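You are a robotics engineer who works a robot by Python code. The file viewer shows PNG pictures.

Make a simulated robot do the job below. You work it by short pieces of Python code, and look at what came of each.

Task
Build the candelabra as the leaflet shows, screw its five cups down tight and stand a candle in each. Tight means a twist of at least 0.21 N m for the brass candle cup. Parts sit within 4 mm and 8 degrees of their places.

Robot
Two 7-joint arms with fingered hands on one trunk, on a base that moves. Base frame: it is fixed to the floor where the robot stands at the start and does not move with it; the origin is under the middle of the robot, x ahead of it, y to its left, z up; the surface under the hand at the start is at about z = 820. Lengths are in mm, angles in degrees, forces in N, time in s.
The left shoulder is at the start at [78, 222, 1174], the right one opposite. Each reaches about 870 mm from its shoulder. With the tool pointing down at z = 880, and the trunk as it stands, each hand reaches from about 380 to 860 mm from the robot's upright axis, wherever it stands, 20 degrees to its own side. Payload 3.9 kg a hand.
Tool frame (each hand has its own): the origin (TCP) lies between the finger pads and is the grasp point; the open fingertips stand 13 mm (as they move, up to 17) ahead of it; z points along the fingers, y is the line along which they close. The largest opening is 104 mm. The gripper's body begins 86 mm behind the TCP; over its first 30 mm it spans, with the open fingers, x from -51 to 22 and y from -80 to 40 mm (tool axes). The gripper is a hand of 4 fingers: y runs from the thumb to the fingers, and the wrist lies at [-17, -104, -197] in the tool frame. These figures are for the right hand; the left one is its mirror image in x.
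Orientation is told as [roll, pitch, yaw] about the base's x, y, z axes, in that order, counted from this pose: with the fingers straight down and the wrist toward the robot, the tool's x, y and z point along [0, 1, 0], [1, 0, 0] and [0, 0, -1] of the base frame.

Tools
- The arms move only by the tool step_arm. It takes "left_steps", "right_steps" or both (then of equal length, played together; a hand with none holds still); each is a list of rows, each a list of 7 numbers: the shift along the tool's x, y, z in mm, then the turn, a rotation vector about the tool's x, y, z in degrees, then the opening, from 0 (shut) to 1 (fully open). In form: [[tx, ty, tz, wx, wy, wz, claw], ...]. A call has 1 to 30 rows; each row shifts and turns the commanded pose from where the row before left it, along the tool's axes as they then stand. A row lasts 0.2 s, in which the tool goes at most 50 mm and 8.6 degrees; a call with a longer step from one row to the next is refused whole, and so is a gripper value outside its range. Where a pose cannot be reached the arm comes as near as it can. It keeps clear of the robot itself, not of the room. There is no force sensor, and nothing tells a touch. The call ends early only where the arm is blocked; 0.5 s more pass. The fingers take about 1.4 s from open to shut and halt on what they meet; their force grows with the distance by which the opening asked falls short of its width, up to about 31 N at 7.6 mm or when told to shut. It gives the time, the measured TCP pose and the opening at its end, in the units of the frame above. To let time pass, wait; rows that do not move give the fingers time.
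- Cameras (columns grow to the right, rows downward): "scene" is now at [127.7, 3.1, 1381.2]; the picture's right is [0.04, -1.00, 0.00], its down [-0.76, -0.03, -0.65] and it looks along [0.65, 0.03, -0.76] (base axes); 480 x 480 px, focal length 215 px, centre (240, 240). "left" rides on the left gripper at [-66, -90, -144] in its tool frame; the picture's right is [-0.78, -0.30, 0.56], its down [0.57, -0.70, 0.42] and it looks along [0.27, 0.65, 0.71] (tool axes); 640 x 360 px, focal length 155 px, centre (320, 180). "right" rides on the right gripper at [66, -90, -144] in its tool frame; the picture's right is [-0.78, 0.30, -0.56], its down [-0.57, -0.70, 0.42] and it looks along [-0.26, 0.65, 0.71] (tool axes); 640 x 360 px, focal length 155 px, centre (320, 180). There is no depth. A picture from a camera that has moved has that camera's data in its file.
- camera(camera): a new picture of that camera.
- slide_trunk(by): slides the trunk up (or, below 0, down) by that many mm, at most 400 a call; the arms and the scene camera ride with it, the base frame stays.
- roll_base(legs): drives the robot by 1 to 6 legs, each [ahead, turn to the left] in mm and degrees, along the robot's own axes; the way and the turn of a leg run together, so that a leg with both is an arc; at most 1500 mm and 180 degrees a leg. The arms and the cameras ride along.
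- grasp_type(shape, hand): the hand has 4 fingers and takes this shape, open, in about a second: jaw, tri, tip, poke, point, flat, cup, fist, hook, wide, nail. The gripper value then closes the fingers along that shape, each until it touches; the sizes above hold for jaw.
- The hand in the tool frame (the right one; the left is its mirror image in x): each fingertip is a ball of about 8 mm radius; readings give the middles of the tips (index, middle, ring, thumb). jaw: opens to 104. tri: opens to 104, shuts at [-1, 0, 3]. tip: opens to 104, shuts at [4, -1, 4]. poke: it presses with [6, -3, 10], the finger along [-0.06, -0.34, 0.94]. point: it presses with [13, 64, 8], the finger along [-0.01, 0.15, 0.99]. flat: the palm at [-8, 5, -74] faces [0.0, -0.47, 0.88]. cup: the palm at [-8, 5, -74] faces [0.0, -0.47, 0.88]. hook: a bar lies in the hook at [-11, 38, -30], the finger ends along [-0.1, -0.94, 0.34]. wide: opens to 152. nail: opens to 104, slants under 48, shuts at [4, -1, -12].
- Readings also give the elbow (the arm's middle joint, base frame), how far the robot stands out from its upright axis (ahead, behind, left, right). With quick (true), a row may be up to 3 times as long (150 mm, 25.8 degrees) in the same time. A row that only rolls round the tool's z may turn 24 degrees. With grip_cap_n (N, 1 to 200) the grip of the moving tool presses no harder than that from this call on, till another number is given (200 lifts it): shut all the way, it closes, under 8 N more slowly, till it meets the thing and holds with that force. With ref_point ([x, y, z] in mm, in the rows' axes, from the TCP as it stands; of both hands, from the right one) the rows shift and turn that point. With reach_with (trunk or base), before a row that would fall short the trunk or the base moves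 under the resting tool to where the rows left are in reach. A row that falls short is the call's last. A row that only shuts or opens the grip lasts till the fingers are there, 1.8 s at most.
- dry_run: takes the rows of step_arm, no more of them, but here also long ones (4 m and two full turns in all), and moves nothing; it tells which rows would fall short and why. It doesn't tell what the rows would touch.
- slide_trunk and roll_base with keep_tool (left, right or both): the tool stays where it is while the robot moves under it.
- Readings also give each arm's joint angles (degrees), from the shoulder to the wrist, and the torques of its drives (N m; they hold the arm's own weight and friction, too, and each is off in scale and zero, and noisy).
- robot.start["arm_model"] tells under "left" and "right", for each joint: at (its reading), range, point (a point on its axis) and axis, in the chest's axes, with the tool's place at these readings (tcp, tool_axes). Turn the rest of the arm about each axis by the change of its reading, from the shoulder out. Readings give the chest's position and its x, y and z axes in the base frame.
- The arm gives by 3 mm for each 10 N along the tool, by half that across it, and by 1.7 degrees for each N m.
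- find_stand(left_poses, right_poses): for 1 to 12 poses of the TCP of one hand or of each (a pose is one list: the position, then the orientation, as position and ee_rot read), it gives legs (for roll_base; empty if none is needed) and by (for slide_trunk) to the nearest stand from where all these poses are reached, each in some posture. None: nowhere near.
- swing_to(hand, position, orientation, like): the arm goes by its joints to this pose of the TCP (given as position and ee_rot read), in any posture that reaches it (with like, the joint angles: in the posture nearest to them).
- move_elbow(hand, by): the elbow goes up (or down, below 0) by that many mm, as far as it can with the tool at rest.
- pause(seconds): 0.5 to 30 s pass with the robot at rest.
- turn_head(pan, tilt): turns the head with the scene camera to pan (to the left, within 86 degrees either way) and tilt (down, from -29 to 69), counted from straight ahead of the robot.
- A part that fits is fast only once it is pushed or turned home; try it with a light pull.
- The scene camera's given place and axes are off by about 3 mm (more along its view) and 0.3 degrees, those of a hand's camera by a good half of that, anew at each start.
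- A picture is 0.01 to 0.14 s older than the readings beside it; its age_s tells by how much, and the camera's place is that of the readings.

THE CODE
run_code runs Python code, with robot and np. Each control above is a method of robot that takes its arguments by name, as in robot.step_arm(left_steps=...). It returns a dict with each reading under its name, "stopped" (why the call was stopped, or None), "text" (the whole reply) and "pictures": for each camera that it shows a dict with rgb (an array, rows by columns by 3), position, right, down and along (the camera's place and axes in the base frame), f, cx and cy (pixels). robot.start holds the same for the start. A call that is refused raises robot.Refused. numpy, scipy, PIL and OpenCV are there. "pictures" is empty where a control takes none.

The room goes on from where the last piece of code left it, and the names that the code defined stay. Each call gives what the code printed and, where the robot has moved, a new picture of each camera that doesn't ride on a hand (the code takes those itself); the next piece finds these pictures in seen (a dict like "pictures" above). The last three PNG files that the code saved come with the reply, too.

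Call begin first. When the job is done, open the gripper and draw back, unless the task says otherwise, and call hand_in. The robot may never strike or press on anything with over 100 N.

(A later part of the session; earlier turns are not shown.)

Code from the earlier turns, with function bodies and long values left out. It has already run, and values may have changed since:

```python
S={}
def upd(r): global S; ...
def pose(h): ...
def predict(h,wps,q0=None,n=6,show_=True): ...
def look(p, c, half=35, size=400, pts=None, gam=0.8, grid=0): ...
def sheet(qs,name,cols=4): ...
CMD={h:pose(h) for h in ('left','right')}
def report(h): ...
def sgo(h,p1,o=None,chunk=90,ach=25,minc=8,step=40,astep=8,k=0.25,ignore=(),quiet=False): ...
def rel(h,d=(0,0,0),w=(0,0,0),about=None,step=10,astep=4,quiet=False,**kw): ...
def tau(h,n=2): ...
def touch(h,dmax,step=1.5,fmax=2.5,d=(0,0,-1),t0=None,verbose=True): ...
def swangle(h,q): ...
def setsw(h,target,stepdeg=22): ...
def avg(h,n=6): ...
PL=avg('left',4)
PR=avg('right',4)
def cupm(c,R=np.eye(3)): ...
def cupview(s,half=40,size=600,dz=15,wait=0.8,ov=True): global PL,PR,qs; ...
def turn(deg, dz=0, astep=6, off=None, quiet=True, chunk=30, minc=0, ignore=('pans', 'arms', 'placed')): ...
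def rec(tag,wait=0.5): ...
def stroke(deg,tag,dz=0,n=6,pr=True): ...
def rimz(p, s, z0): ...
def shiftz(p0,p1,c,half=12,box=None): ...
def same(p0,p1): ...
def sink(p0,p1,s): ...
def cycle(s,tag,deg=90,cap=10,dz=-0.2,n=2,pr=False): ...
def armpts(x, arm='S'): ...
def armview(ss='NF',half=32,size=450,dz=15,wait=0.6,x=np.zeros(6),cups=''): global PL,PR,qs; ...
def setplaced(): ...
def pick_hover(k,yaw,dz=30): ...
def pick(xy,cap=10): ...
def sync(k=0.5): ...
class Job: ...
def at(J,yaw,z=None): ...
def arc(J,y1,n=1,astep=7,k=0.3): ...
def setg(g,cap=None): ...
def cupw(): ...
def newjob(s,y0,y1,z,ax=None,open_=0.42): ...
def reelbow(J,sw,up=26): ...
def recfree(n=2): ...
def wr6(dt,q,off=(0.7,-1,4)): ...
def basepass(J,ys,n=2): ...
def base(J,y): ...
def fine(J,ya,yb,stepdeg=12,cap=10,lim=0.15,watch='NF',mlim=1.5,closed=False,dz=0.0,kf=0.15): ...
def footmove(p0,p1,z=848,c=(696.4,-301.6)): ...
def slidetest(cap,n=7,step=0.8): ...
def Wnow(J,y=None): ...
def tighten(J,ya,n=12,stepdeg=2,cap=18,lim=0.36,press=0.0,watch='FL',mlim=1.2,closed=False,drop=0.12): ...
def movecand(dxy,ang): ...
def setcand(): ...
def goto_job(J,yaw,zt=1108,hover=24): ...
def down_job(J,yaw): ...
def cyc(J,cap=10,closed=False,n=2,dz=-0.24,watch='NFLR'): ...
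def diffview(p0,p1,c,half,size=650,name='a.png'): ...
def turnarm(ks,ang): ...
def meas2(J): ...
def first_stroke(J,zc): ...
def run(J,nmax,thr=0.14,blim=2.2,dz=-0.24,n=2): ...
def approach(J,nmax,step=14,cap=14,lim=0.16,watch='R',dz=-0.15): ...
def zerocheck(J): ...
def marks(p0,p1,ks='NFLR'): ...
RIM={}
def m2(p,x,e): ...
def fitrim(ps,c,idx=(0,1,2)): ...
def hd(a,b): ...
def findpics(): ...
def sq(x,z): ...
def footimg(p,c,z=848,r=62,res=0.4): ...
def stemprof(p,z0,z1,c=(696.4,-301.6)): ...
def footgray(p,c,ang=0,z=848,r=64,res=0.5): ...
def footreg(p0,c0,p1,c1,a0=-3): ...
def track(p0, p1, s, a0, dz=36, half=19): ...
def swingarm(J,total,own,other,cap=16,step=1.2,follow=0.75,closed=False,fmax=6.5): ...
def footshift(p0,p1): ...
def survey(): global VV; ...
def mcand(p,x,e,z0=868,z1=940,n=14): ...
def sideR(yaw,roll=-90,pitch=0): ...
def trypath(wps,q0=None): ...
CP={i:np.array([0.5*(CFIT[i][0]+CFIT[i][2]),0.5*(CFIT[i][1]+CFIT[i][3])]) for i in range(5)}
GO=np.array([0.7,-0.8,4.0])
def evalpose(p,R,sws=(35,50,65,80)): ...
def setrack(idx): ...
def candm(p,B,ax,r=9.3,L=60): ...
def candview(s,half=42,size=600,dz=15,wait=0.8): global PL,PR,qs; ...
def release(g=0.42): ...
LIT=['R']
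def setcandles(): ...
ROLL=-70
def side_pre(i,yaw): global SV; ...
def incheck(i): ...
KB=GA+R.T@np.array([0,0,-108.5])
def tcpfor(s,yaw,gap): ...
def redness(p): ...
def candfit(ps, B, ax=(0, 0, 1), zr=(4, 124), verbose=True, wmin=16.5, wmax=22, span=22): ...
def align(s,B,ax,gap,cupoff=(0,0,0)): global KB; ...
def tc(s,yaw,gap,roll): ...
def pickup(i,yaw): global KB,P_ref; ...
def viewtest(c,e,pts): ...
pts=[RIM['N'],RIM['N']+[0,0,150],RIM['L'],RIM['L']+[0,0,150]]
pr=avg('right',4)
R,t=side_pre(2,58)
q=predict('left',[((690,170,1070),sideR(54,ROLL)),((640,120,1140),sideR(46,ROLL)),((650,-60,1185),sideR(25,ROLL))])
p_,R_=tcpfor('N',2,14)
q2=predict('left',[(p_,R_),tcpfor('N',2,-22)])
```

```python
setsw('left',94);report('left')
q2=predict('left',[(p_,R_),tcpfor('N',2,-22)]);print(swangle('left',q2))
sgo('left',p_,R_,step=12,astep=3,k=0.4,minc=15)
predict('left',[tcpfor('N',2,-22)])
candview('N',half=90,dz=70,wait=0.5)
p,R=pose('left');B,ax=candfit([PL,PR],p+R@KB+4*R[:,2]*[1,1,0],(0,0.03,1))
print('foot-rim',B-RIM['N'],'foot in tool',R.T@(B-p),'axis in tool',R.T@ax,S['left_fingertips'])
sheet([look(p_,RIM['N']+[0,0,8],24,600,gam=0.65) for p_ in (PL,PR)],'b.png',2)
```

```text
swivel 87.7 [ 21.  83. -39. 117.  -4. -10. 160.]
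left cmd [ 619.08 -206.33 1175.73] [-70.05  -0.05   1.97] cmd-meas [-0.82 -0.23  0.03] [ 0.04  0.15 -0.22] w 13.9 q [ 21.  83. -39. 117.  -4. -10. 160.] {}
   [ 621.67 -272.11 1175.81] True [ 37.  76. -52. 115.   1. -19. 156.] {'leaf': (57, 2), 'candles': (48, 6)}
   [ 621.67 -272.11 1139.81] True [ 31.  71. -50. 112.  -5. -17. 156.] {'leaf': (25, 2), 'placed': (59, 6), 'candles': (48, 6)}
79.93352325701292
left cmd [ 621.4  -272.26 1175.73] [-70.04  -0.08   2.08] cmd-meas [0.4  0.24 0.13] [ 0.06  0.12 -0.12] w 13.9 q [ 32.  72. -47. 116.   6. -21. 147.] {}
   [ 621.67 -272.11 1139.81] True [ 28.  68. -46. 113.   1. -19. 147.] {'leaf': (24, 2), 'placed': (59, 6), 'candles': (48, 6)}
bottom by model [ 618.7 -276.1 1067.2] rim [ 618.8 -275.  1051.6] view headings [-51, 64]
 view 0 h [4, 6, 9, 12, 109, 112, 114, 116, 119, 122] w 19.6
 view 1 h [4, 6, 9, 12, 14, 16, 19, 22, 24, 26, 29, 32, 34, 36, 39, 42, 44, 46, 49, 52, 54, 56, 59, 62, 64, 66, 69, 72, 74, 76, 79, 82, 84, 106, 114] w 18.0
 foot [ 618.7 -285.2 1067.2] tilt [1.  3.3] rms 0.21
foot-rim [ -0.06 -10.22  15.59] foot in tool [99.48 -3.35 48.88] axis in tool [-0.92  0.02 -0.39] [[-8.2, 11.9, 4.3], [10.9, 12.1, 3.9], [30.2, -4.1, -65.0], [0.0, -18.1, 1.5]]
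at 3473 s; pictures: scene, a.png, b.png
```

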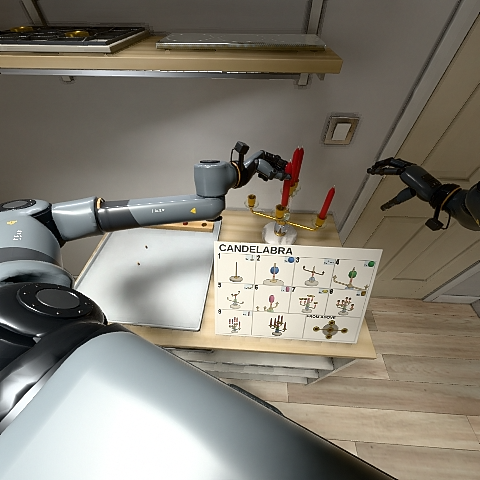

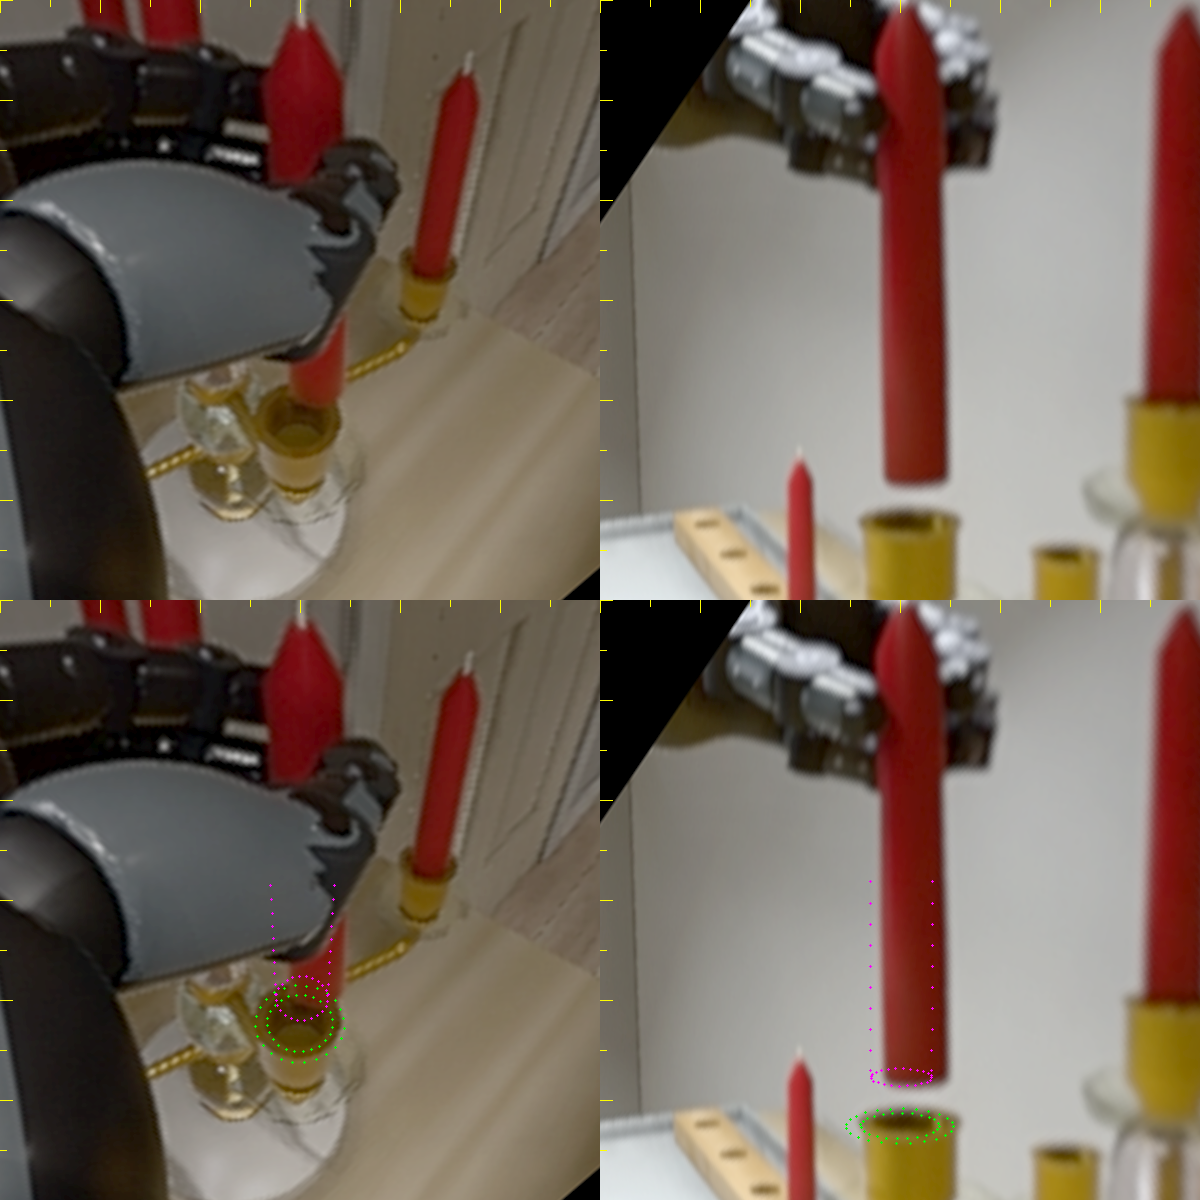

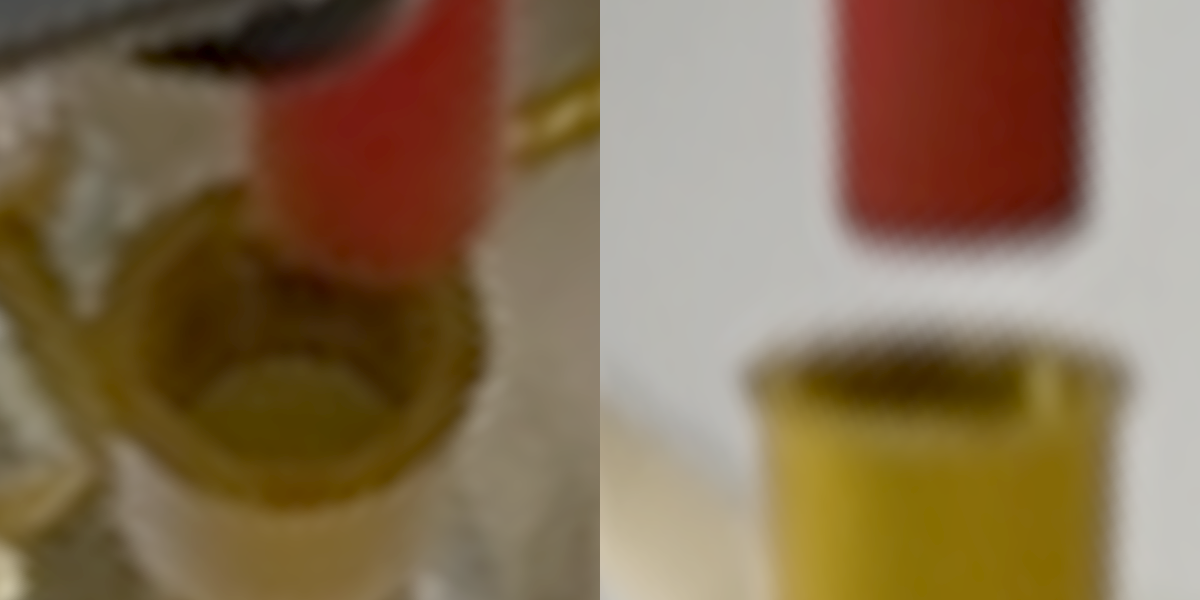

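```python
align('N',B,ax,6.5,cupoff=(1.8,-2.0,0))
t0=tau('left',1)
candview('N',half=24,dz=4,wait=0.5)
p,R=pose('left');B,ax=candfit([PL,PR],p+R@KB)
p,R=CMD['left'];predict('left',[(p-[0,0,28],R)])
```

```text
left cmd [ 621.93 -271.31 1168.51] [-66.89  -1.21   2.18] cmd-meas [-1.07  0.39  0.51] [ 0.01 -0.1  -0.02] w 13.9 q [ 35.  74. -50. 117.   8. -22. 145.] {}
bottom by model [ 621.9 -277.6 1057.3] rim [ 618.8 -275.  1051.6] view headings [-49, 64]
 view 0 h [4, 6, 9, 12, 14, 109, 112, 114, 116, 119, 122] w 19.8
 view 1 h [6, 9, 12, 14, 16, 19, 22, 24, 26, 29, 32, 34, 36, 39, 42, 44, 46, 49, 52, 54, 56, 59, 62, 64, 66, 69, 72, 74, 76, 79, 82, 84, 86, 89, 92, 106, 112] w 18.0
 foot [ 622.7 -275.4 1057.3] tilt [-0.9 -1.2] rms 0.21
   [ 621.93 -271.31 1140.51] True [ 31.  70. -49. 114.   3. -21. 145.] {'leaf': (31, 2), 'candles': (47, 6)}
at 3474 s; pictures: scene, a.png
```

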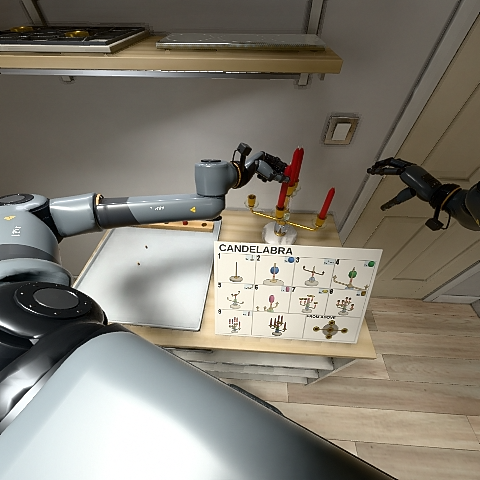

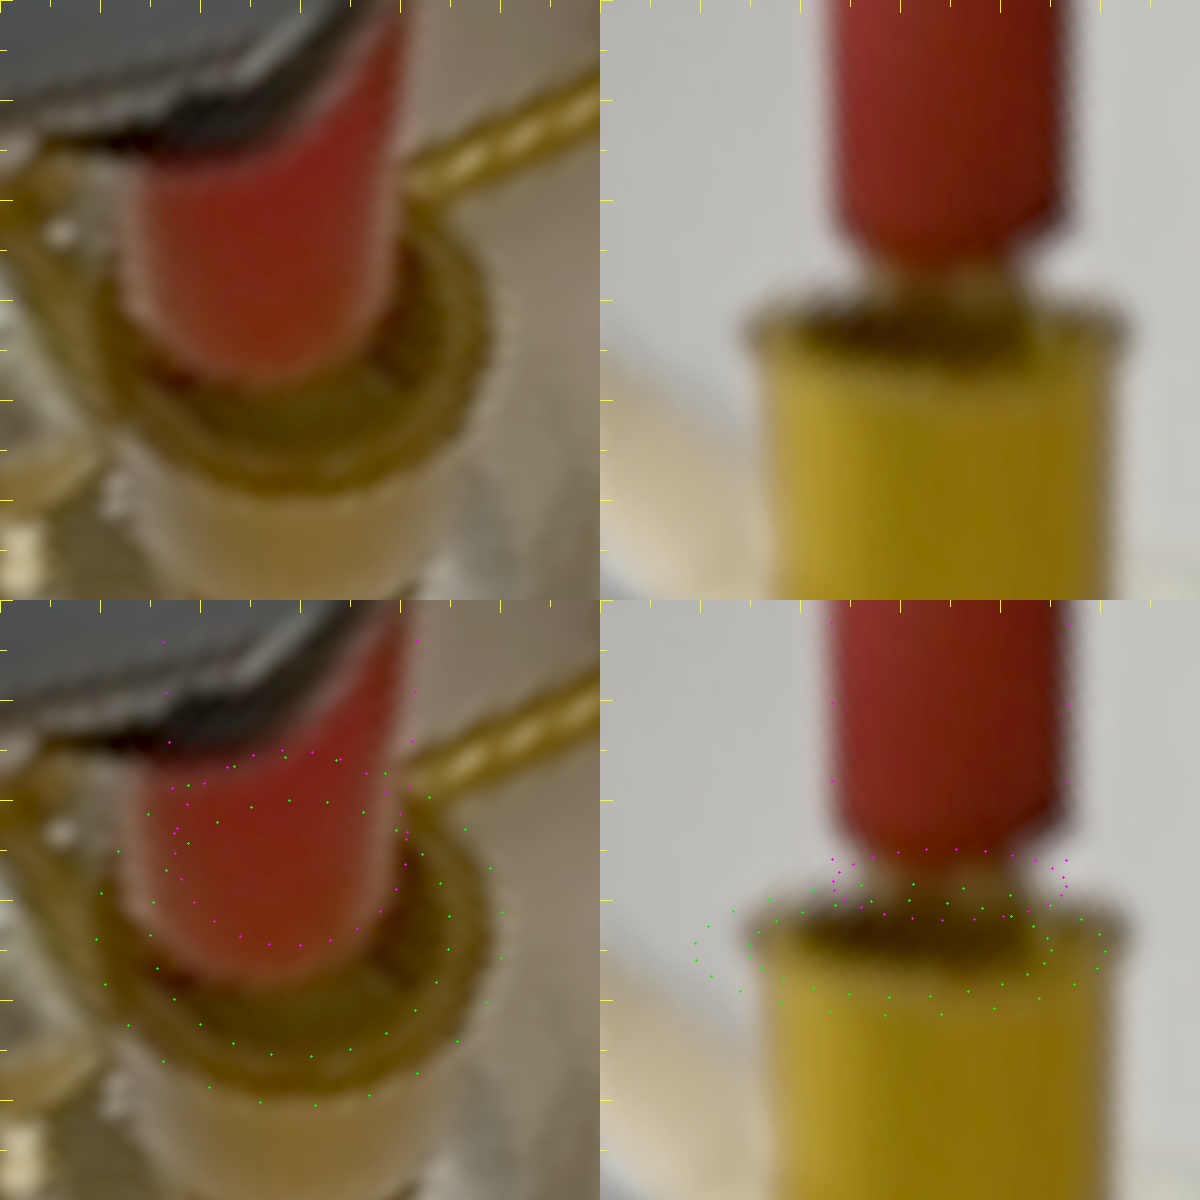

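```python
align('N',B,(ax+[0,0,1])/np.linalg.norm(ax+[0,0,1]),3,cupoff=(1.8,-2.2,0))
t0=tau('left',1)
candview('N',half=24,dz=4,wait=0.5)
```

```text
left cmd [ 621.44 -272.4  1165.42] [-67.48  -0.7    2.17] cmd-meas [ 0.24  0.2  -0.18] [0.01 0.1  0.07] w 13.2 q [ 34.  73. -49. 116.   7. -22. 146.] {}
bottom by model [ 620.6 -277.2 1055.1] rim [ 618.8 -275.  1051.6] view headings [-49, 64]
at 3476 s; pictures: scene, a.png
```

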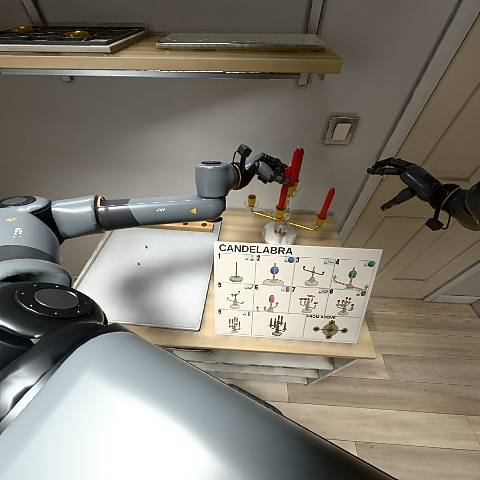

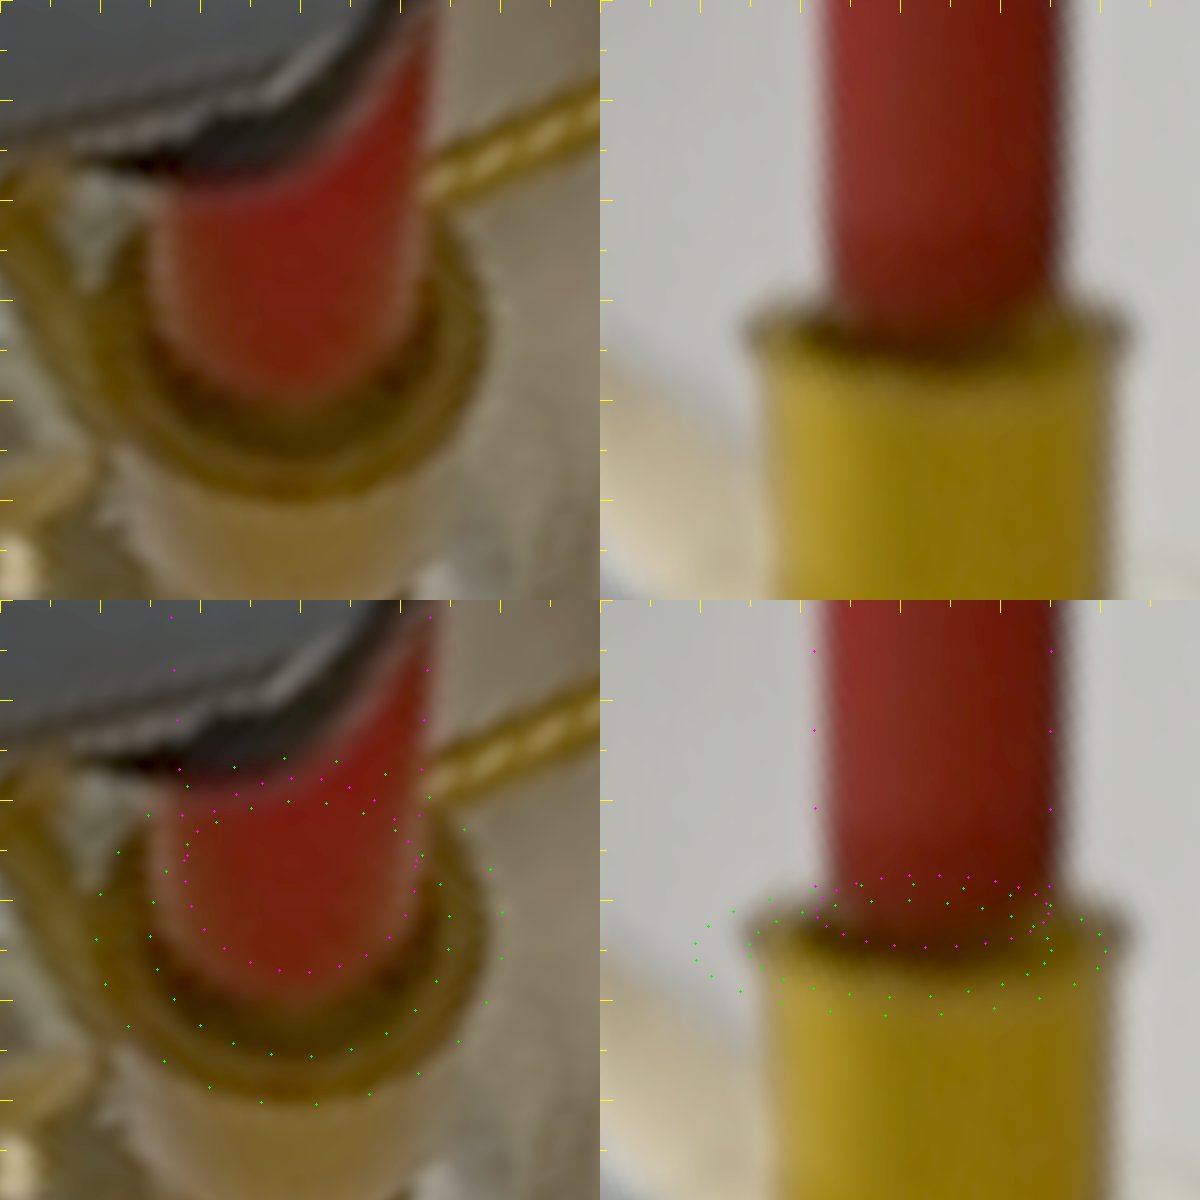

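```python
def insert(s):
    global t0
    hit,t0=touch('left',6,1.5,1.4,t0=t0)
    if not hit: hit,t0=touch('left',15,2.5,1.5,t0=t0)
    if not hit: hit,t0=touch('left',8,1.0,1.2,t0=t0)
    print(hit);report('left')
    candview(s,half=90,dz=50,wait=0.5)
rel('left',(-0.5,0,0),quiet=True)
insert('N')
```

```text
z 1163.9 1164.5 F [-0.83  1.2   0.34]
  z 1162.4 1163.2 F [-0.97  1.85  0.55]
  z 1160.9 1161.6 F [-0.45  1.27  3.78]
True
left cmd [ 620.94 -272.4  1160.92] [-67.48  -0.7    2.17] cmd-meas [ 1.04 -1.2  -0.68] [0.01 0.1  0.07] w 13.5 q [ 33.  73. -49. 116.   7. -22. 145.] {}
bottom by model [ 619.2 -276.2 1050.9] rim [ 618.8 -275.  1051.6] view headings [-49, 64]
at 3481 s; pictures: scene, a.png
```

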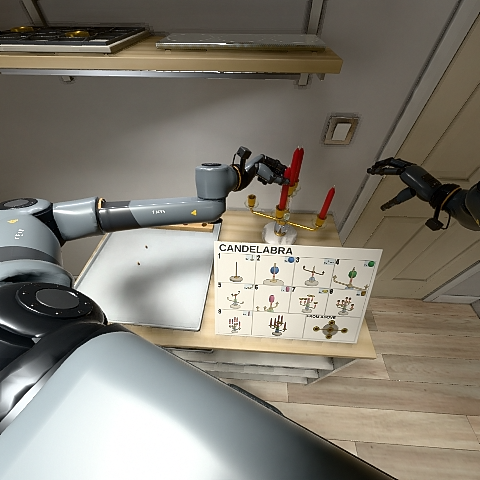

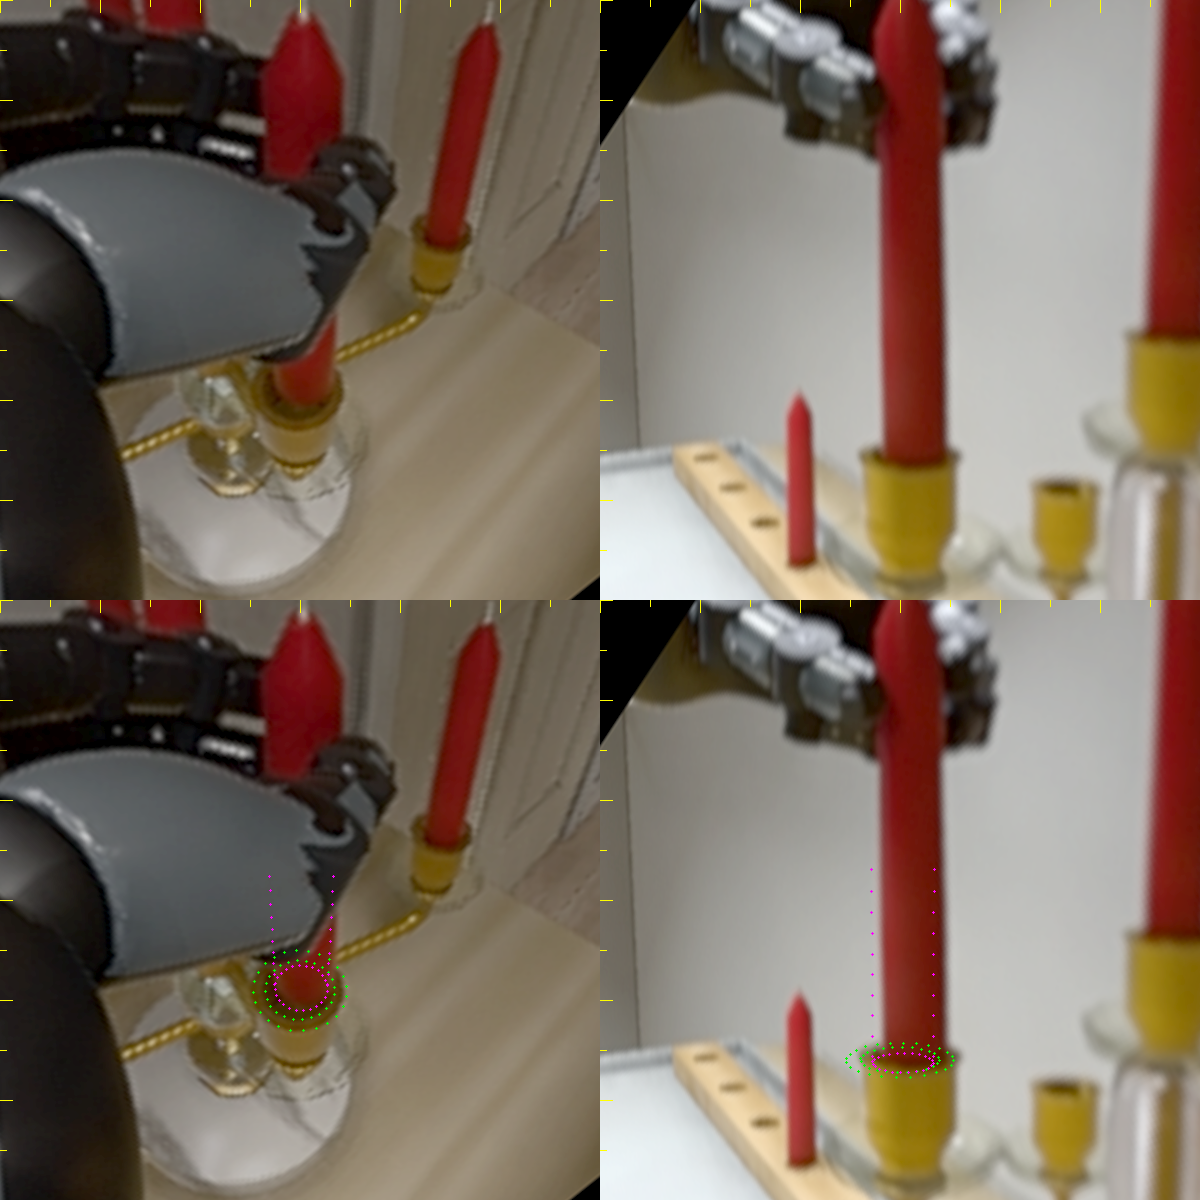

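```python
rel('left',(0,0,3.2))
candview('N',half=24,dz=4,wait=0.5)
p,R=pose('left');B,ax=candfit([PL,PR],p+R@KB);print(B-RIM['N'],S['left_fingertips'])
```

```text
left cmd [ 620.94 -272.4  1164.12] [-67.48  -0.7    2.17] cmd-meas [ 0.24 -0.9   1.22] [-0.08 -0.    0.06] w 13.5 q [ 34.  73. -49. 116.   7. -22. 145.] {}
bottom by model [ 620.2 -277.3 1053.3] rim [ 618.8 -275.  1051.6] view headings [-49, 64]
 view 0 h [6, 9, 94, 109, 116, 119, 122] w 20.0
 view 1 h [4, 6, 9, 12, 14, 16, 19, 22, 24, 26, 29, 32, 34, 36, 39, 42, 44, 46, 49, 52, 54, 56, 59, 62, 64, 66, 69, 72, 74, 76, 79, 82, 84, 86, 92, 96, 106, 119] w 18.0
 foot [ 622.1 -282.  1053.3] tilt [-0.9  1.3] rms 0.17
[ 3.3  -7.    1.69] [[-8.2, 11.9, 4.3], [11.0, 12.3, 3.8], [30.2, -4.1, -65.0], [-0.1, -16.8, 2.7]]
at 3482 s; pictures: scene, a.png
```

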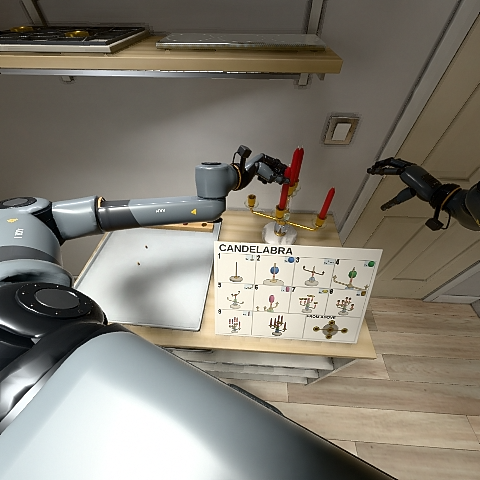

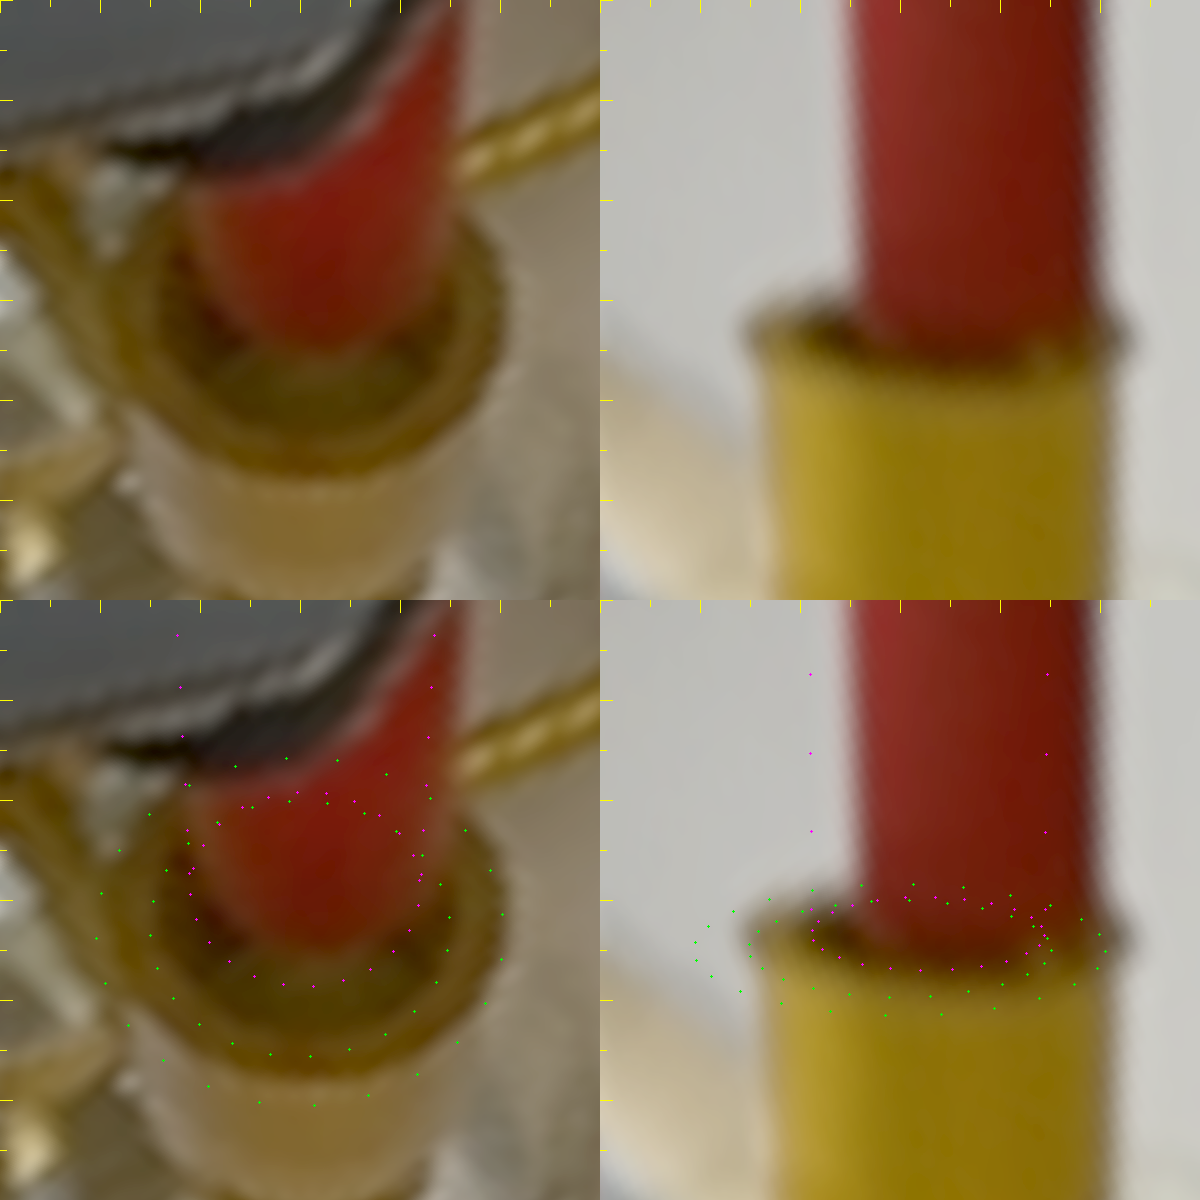

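```python
align('N',B,ax,2.7,cupoff=(1.4,-3.1,0))
t0=tau('left',1)
candview('N',half=24,dz=4,wait=0.5)
```

```text
left cmd [ 620.6  -270.96 1165.24] [-66.05   0.11   2.09] cmd-meas [ 0.2  -0.36 -0.06] [ 0.05 -0.09 -0.01] w 14.2 q [ 36.  75. -51. 117.  10. -23. 144.] {}
bottom by model [ 619.7 -277.6 1054.5] rim [ 618.8 -275.  1051.6] view headings [-49, 64]
at 3484 s; pictures: scene, a.png
```

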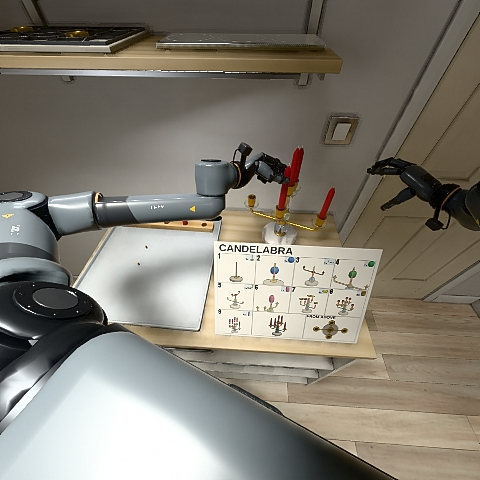

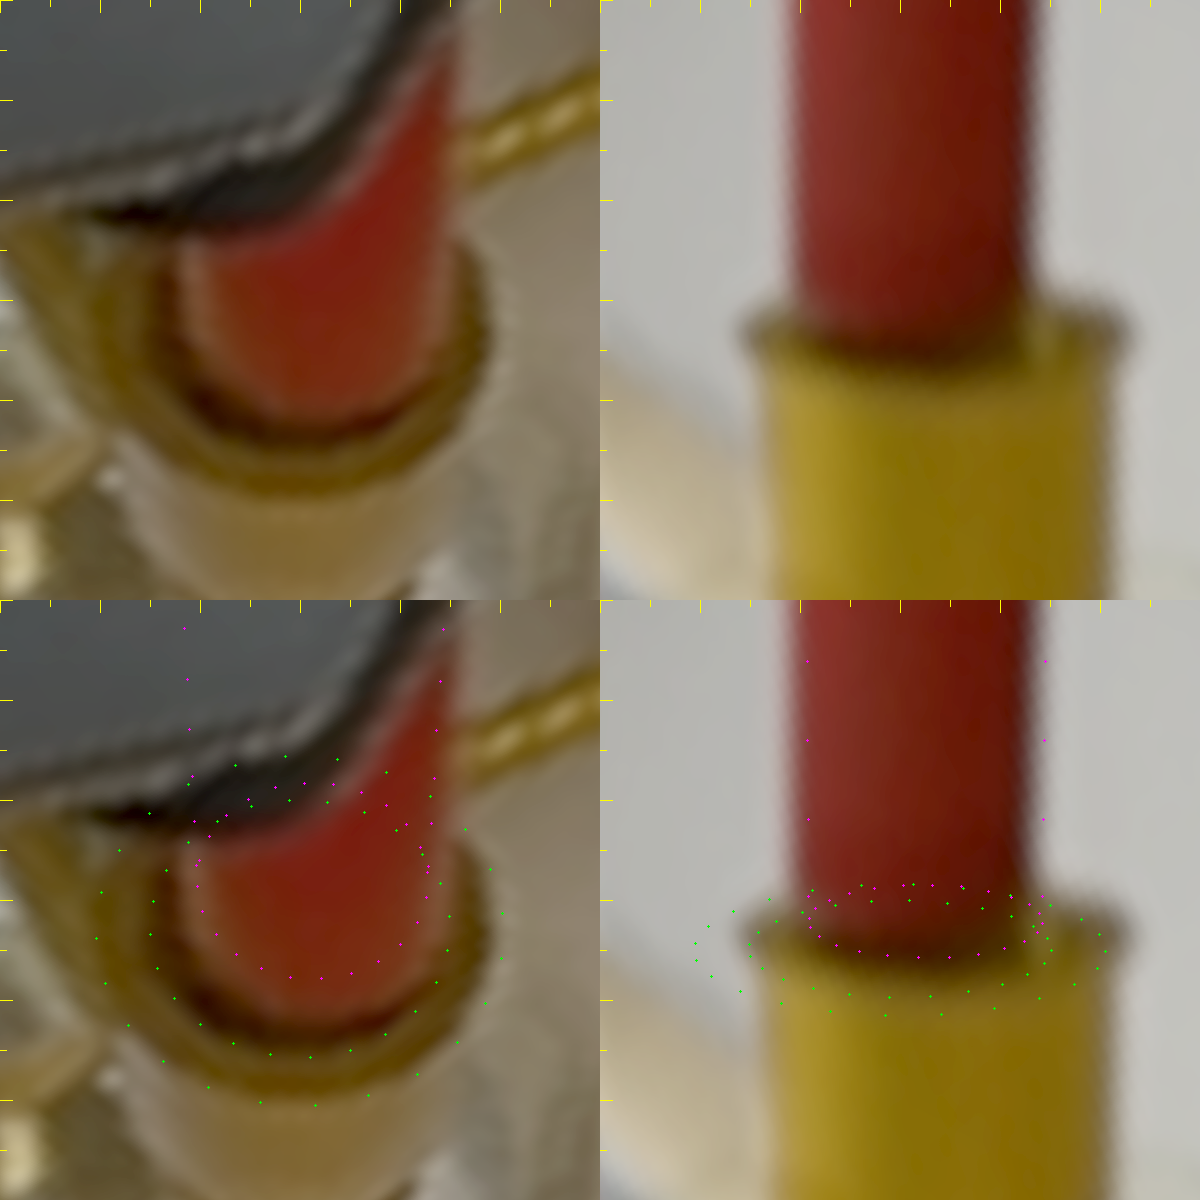

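```python
rel('left',(2.1,0.2,0),quiet=True)
hit,t0=touch('left',1.5,1.5,1.4,t0=t0)
candview('N',half=24,dz=4,wait=0.5)
```

```text
z 1163.7 1164.0 F [-0.22  0.78  0.36]
bottom by model [ 622.  -278.2 1053.2] rim [ 618.8 -275.  1051.6] view headings [-50, 64]
at 3487 s; pictures: scene, a.png
```

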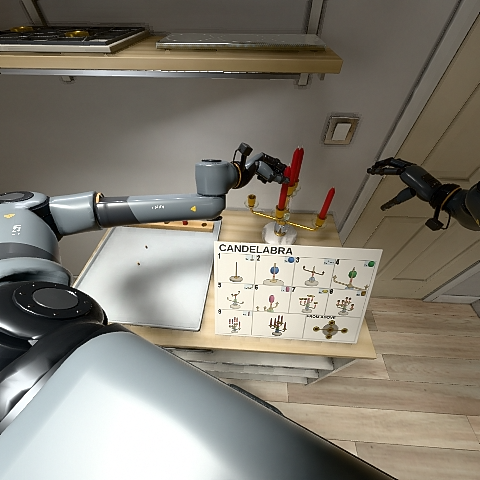

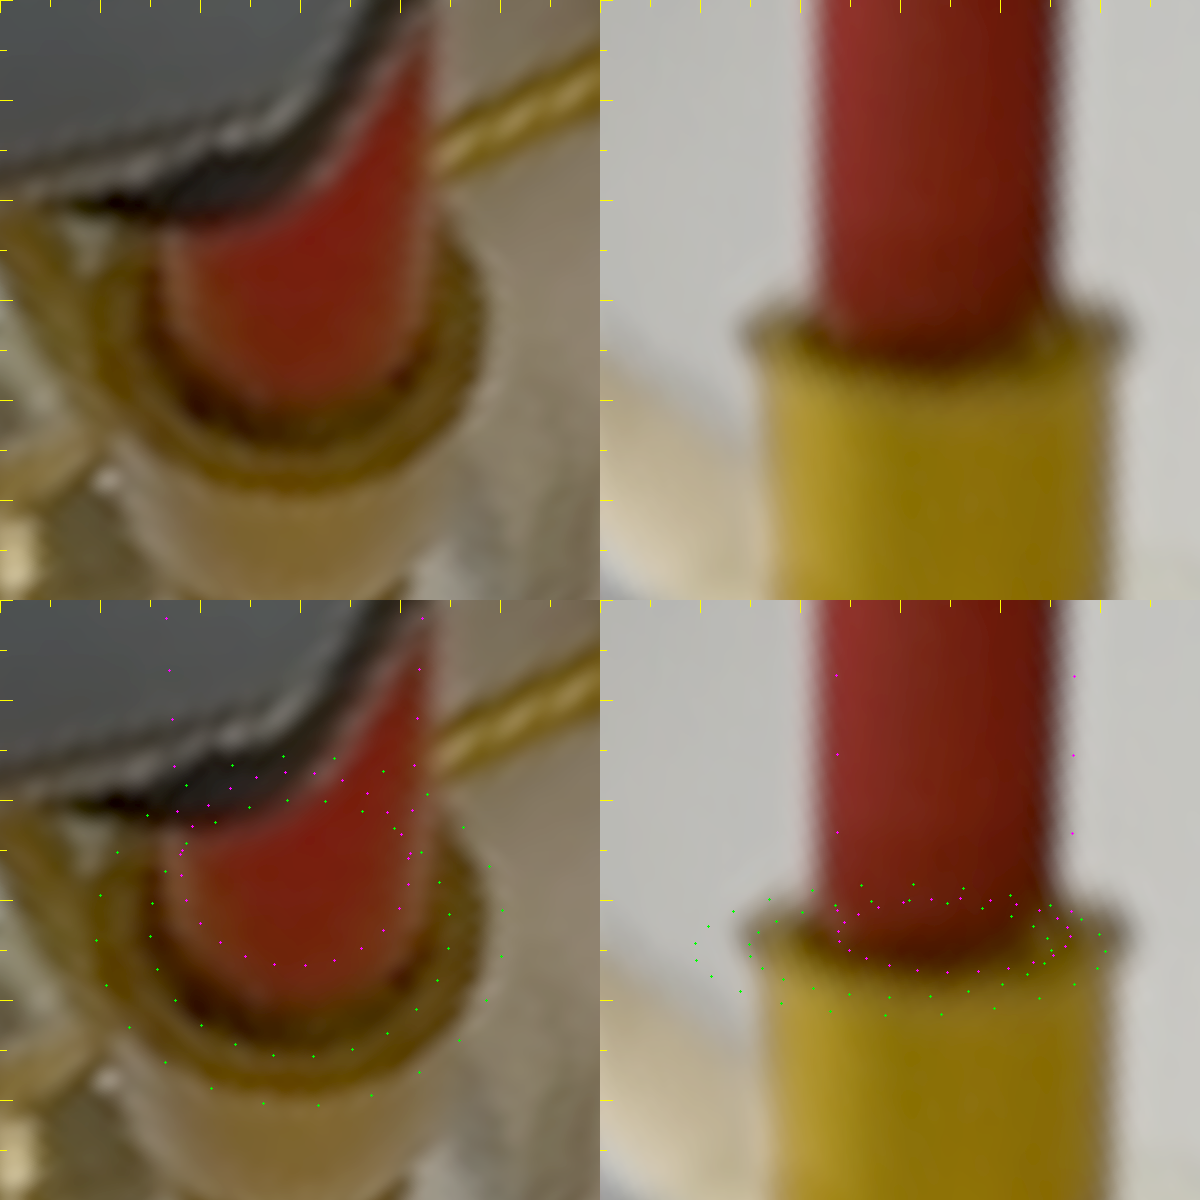

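```python
rel('left',(0.2,0.5,0),quiet=True)
hit,t0=touch('left',4,2,1.4,t0=t0)
if not hit: hit,t0=touch('left',15,3,1.5,t0=t0)
if not hit: hit,t0=touch('left',9,1.0,1.2,t0=t0)
print(hit);report('left')
candview('N',half=90,dz=50,wait=0.5)
```

```text
z 1161.7 1162.6 F [-0.21  0.78  0.13]
  z 1159.7 1160.3 F [0.16 0.59 0.19]
  z 1156.7 1159.1 F [ 1.05 -1.01 -0.17]
  z 1153.7 1154.3 F [ 1.6  -1.64 -0.22]
  z 1150.7 1152.4 F [ 0.59 -0.03 -0.2 ]
  z 1147.7 1149.5 F [0.46 0.16 0.22]
  z 1144.7 1146.8 F [ 0.95 -0.39 -0.03]
  z 1143.7 1144.7 F [ 1.38 -1.1  -0.09]
  z 1142.7 1144.3 F [ 2.3  -2.21 -0.44]
  z 1141.7 1142.7 F [ 1.21 -0.91 -0.23]
  z 1140.7 1140.5 F [ 1.29 -0.69 -0.11]
  z 1139.7 1140.5 F [ 1.43 -0.88 -0.01]
  z 1138.7 1140.0 F [ 2.4  -2.44  2.61]
True
left cmd [ 622.9  -270.26 1138.74] [-66.05   0.11   2.09] cmd-meas [ 0.    1.24 -1.26] [ 0.14  0.11 -0.01] w 13.3 q [ 32.  71. -50. 114.   6. -21. 144.] {'leaf': (37, 2)}
bottom by model [ 622.4 -278.7 1029.1] rim [ 618.8 -275.  1051.6] view headings [-50, 64]
at 3508 s; pictures: scene, a.png
```

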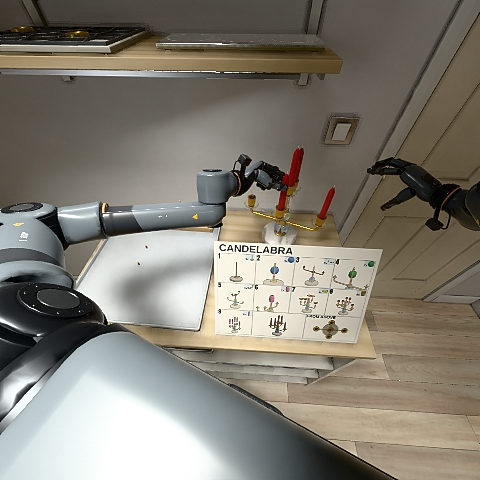

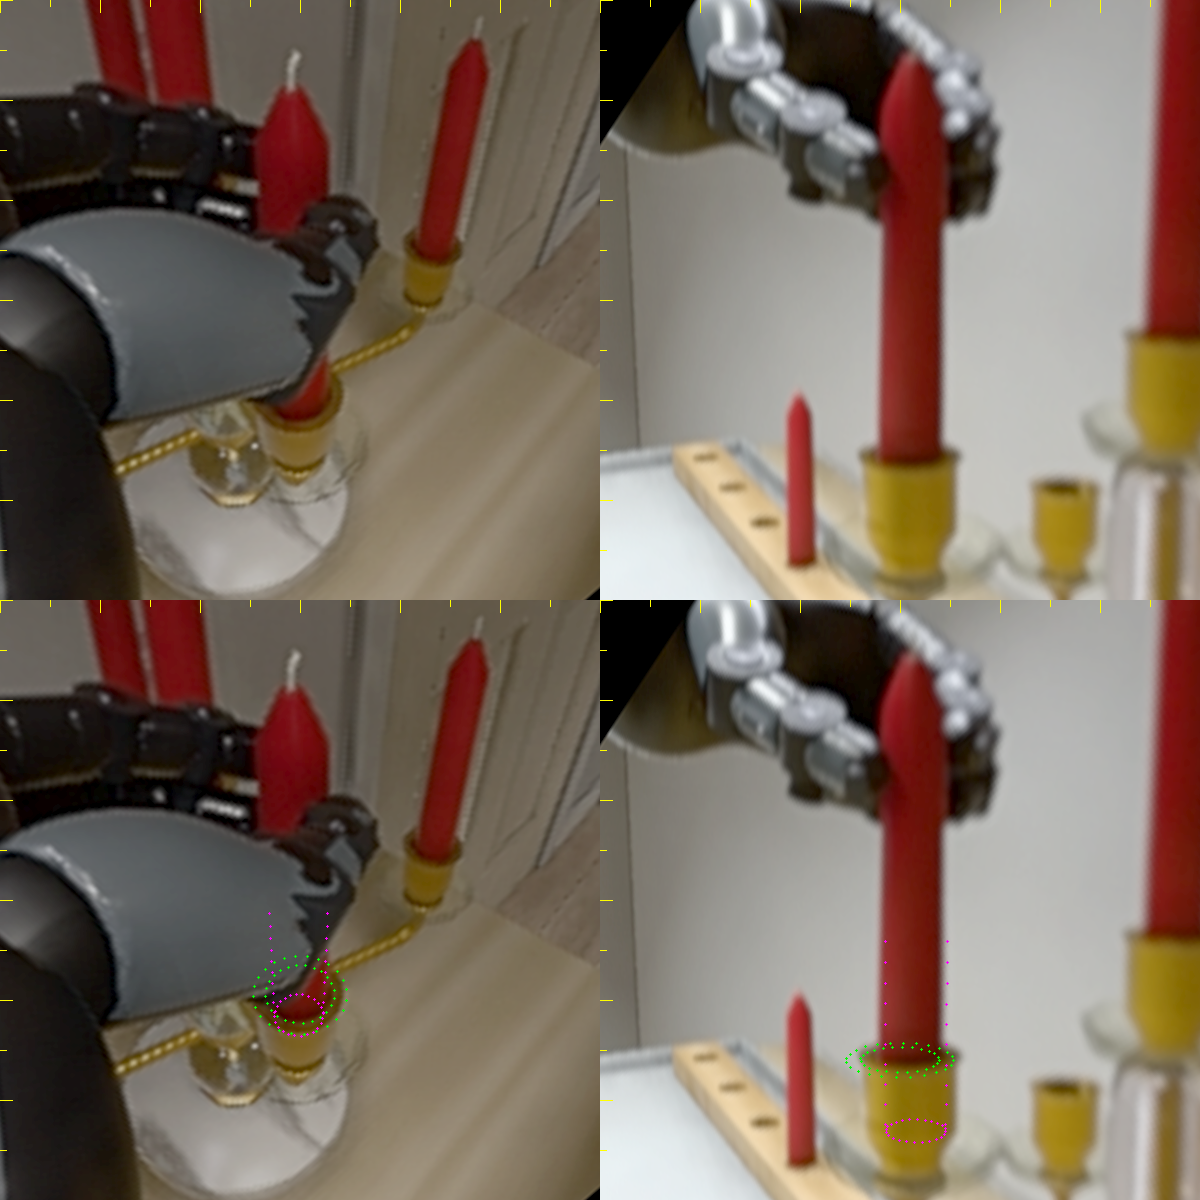

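```python
rel('left',(0,0,0.4),quiet=True)
release(0.42)
pl0=avg('left',3)
R=CMD['left'][1];z=R[:,2].copy()
rel('left',-65*z,step=8)
LIT.append('N');setcandles()
upd(robot.pause(seconds=0.5));pl=avg('left',4);pr=avg('right',4)
sheet([look(p_,RIM['N']+[0,0,50],90,600,[np.array([RIM['N']+[0,0,z] for z in (0,40,80,122)])],gam=0.7) for p_ in (pl0,pl,pr)],'a.png',3)
setrack([])
R=sideR(50,ROLL);t=np.array([*CP[1],936])-R@GO
q=predict('left',[((650,-60,1180),sideR(25,ROLL)),((640,120,1130),sideR(46,ROLL)),(t-75*R[:,2]+[0,0,90],R),(t-75*R[:,2]+[0,0,20],(-55,0,50)),(t-55*R[:,2],R),(t,R)])
```

```text
43.4
left cmd [ 620.78 -210.9  1166.23] [-66.05   0.11   2.09] cmd-meas [ 0.08 -0.2  -0.97] [ 0.14  0.11 -0.01] w 43.4 q [ 24.  84. -42. 119.  10. -14. 146.] {}
   [ 650.  -60. 1180.] True [-18.  83.  -2. 121.  -4. -22. 161.] {}
   [ 640.  120. 1130.] True [-40.  64.  17. 118. -13. -23. 159.] {}
   [ 667.74  141.27 1053.68] True [-27.  52.   7. 105. -23. -19. 158.] {}
   [667.74 141.27 983.68] True [-25.  64.  -5. 102. -14. -28. 154.] {}
   [682.14 129.19 956.84] True [-17.  33.   7.  87. -40.  -8. 155.] {}
   [721.73  95.97 938.03] True [ -7.  28.   6.  78. -44.  -7. 153.] {'table': (58, 2), 'rack': (58, 6)}
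at 3517 s; pictures: scene, a.png
```

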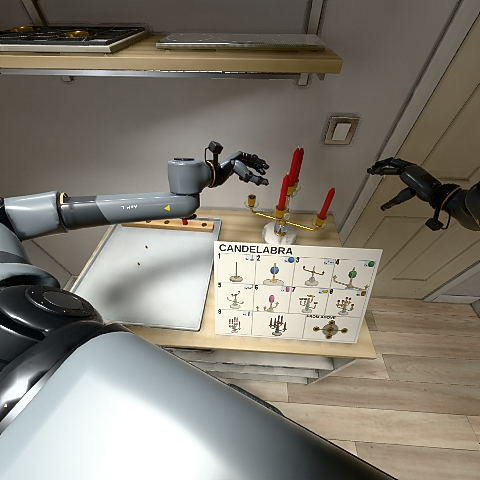

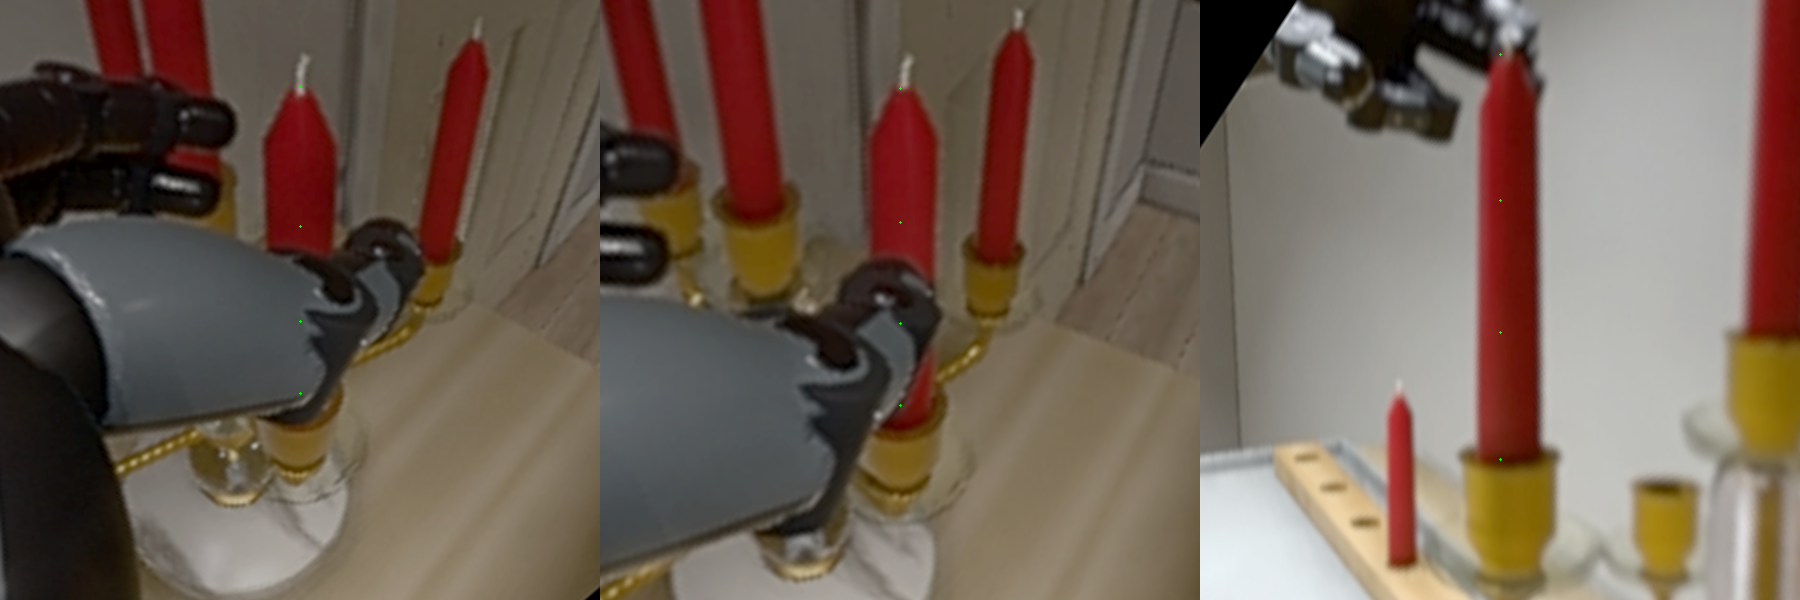

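```python
for w in [((650,-60,1180),sideR(25,ROLL)),((640,120,1130),sideR(46,ROLL)),(t-75*R[:,2]+[0,0,90],R)]: sgo('left',*w,step=25,astep=4,minc=15,quiet=True)
R,t=side_pre(1,50)
```

```text
left cmd [682.16 128.91 956.1 ] [-69.88   0.08  49.96] cmd-meas [-0.04  0.41  1.1 ] [-0.02 -0.22  0.06] w 43.4 q [-16.  31.   8.  90. -27. -10. 140.] {}
at 3528 s; pictures: scene, a.png
```

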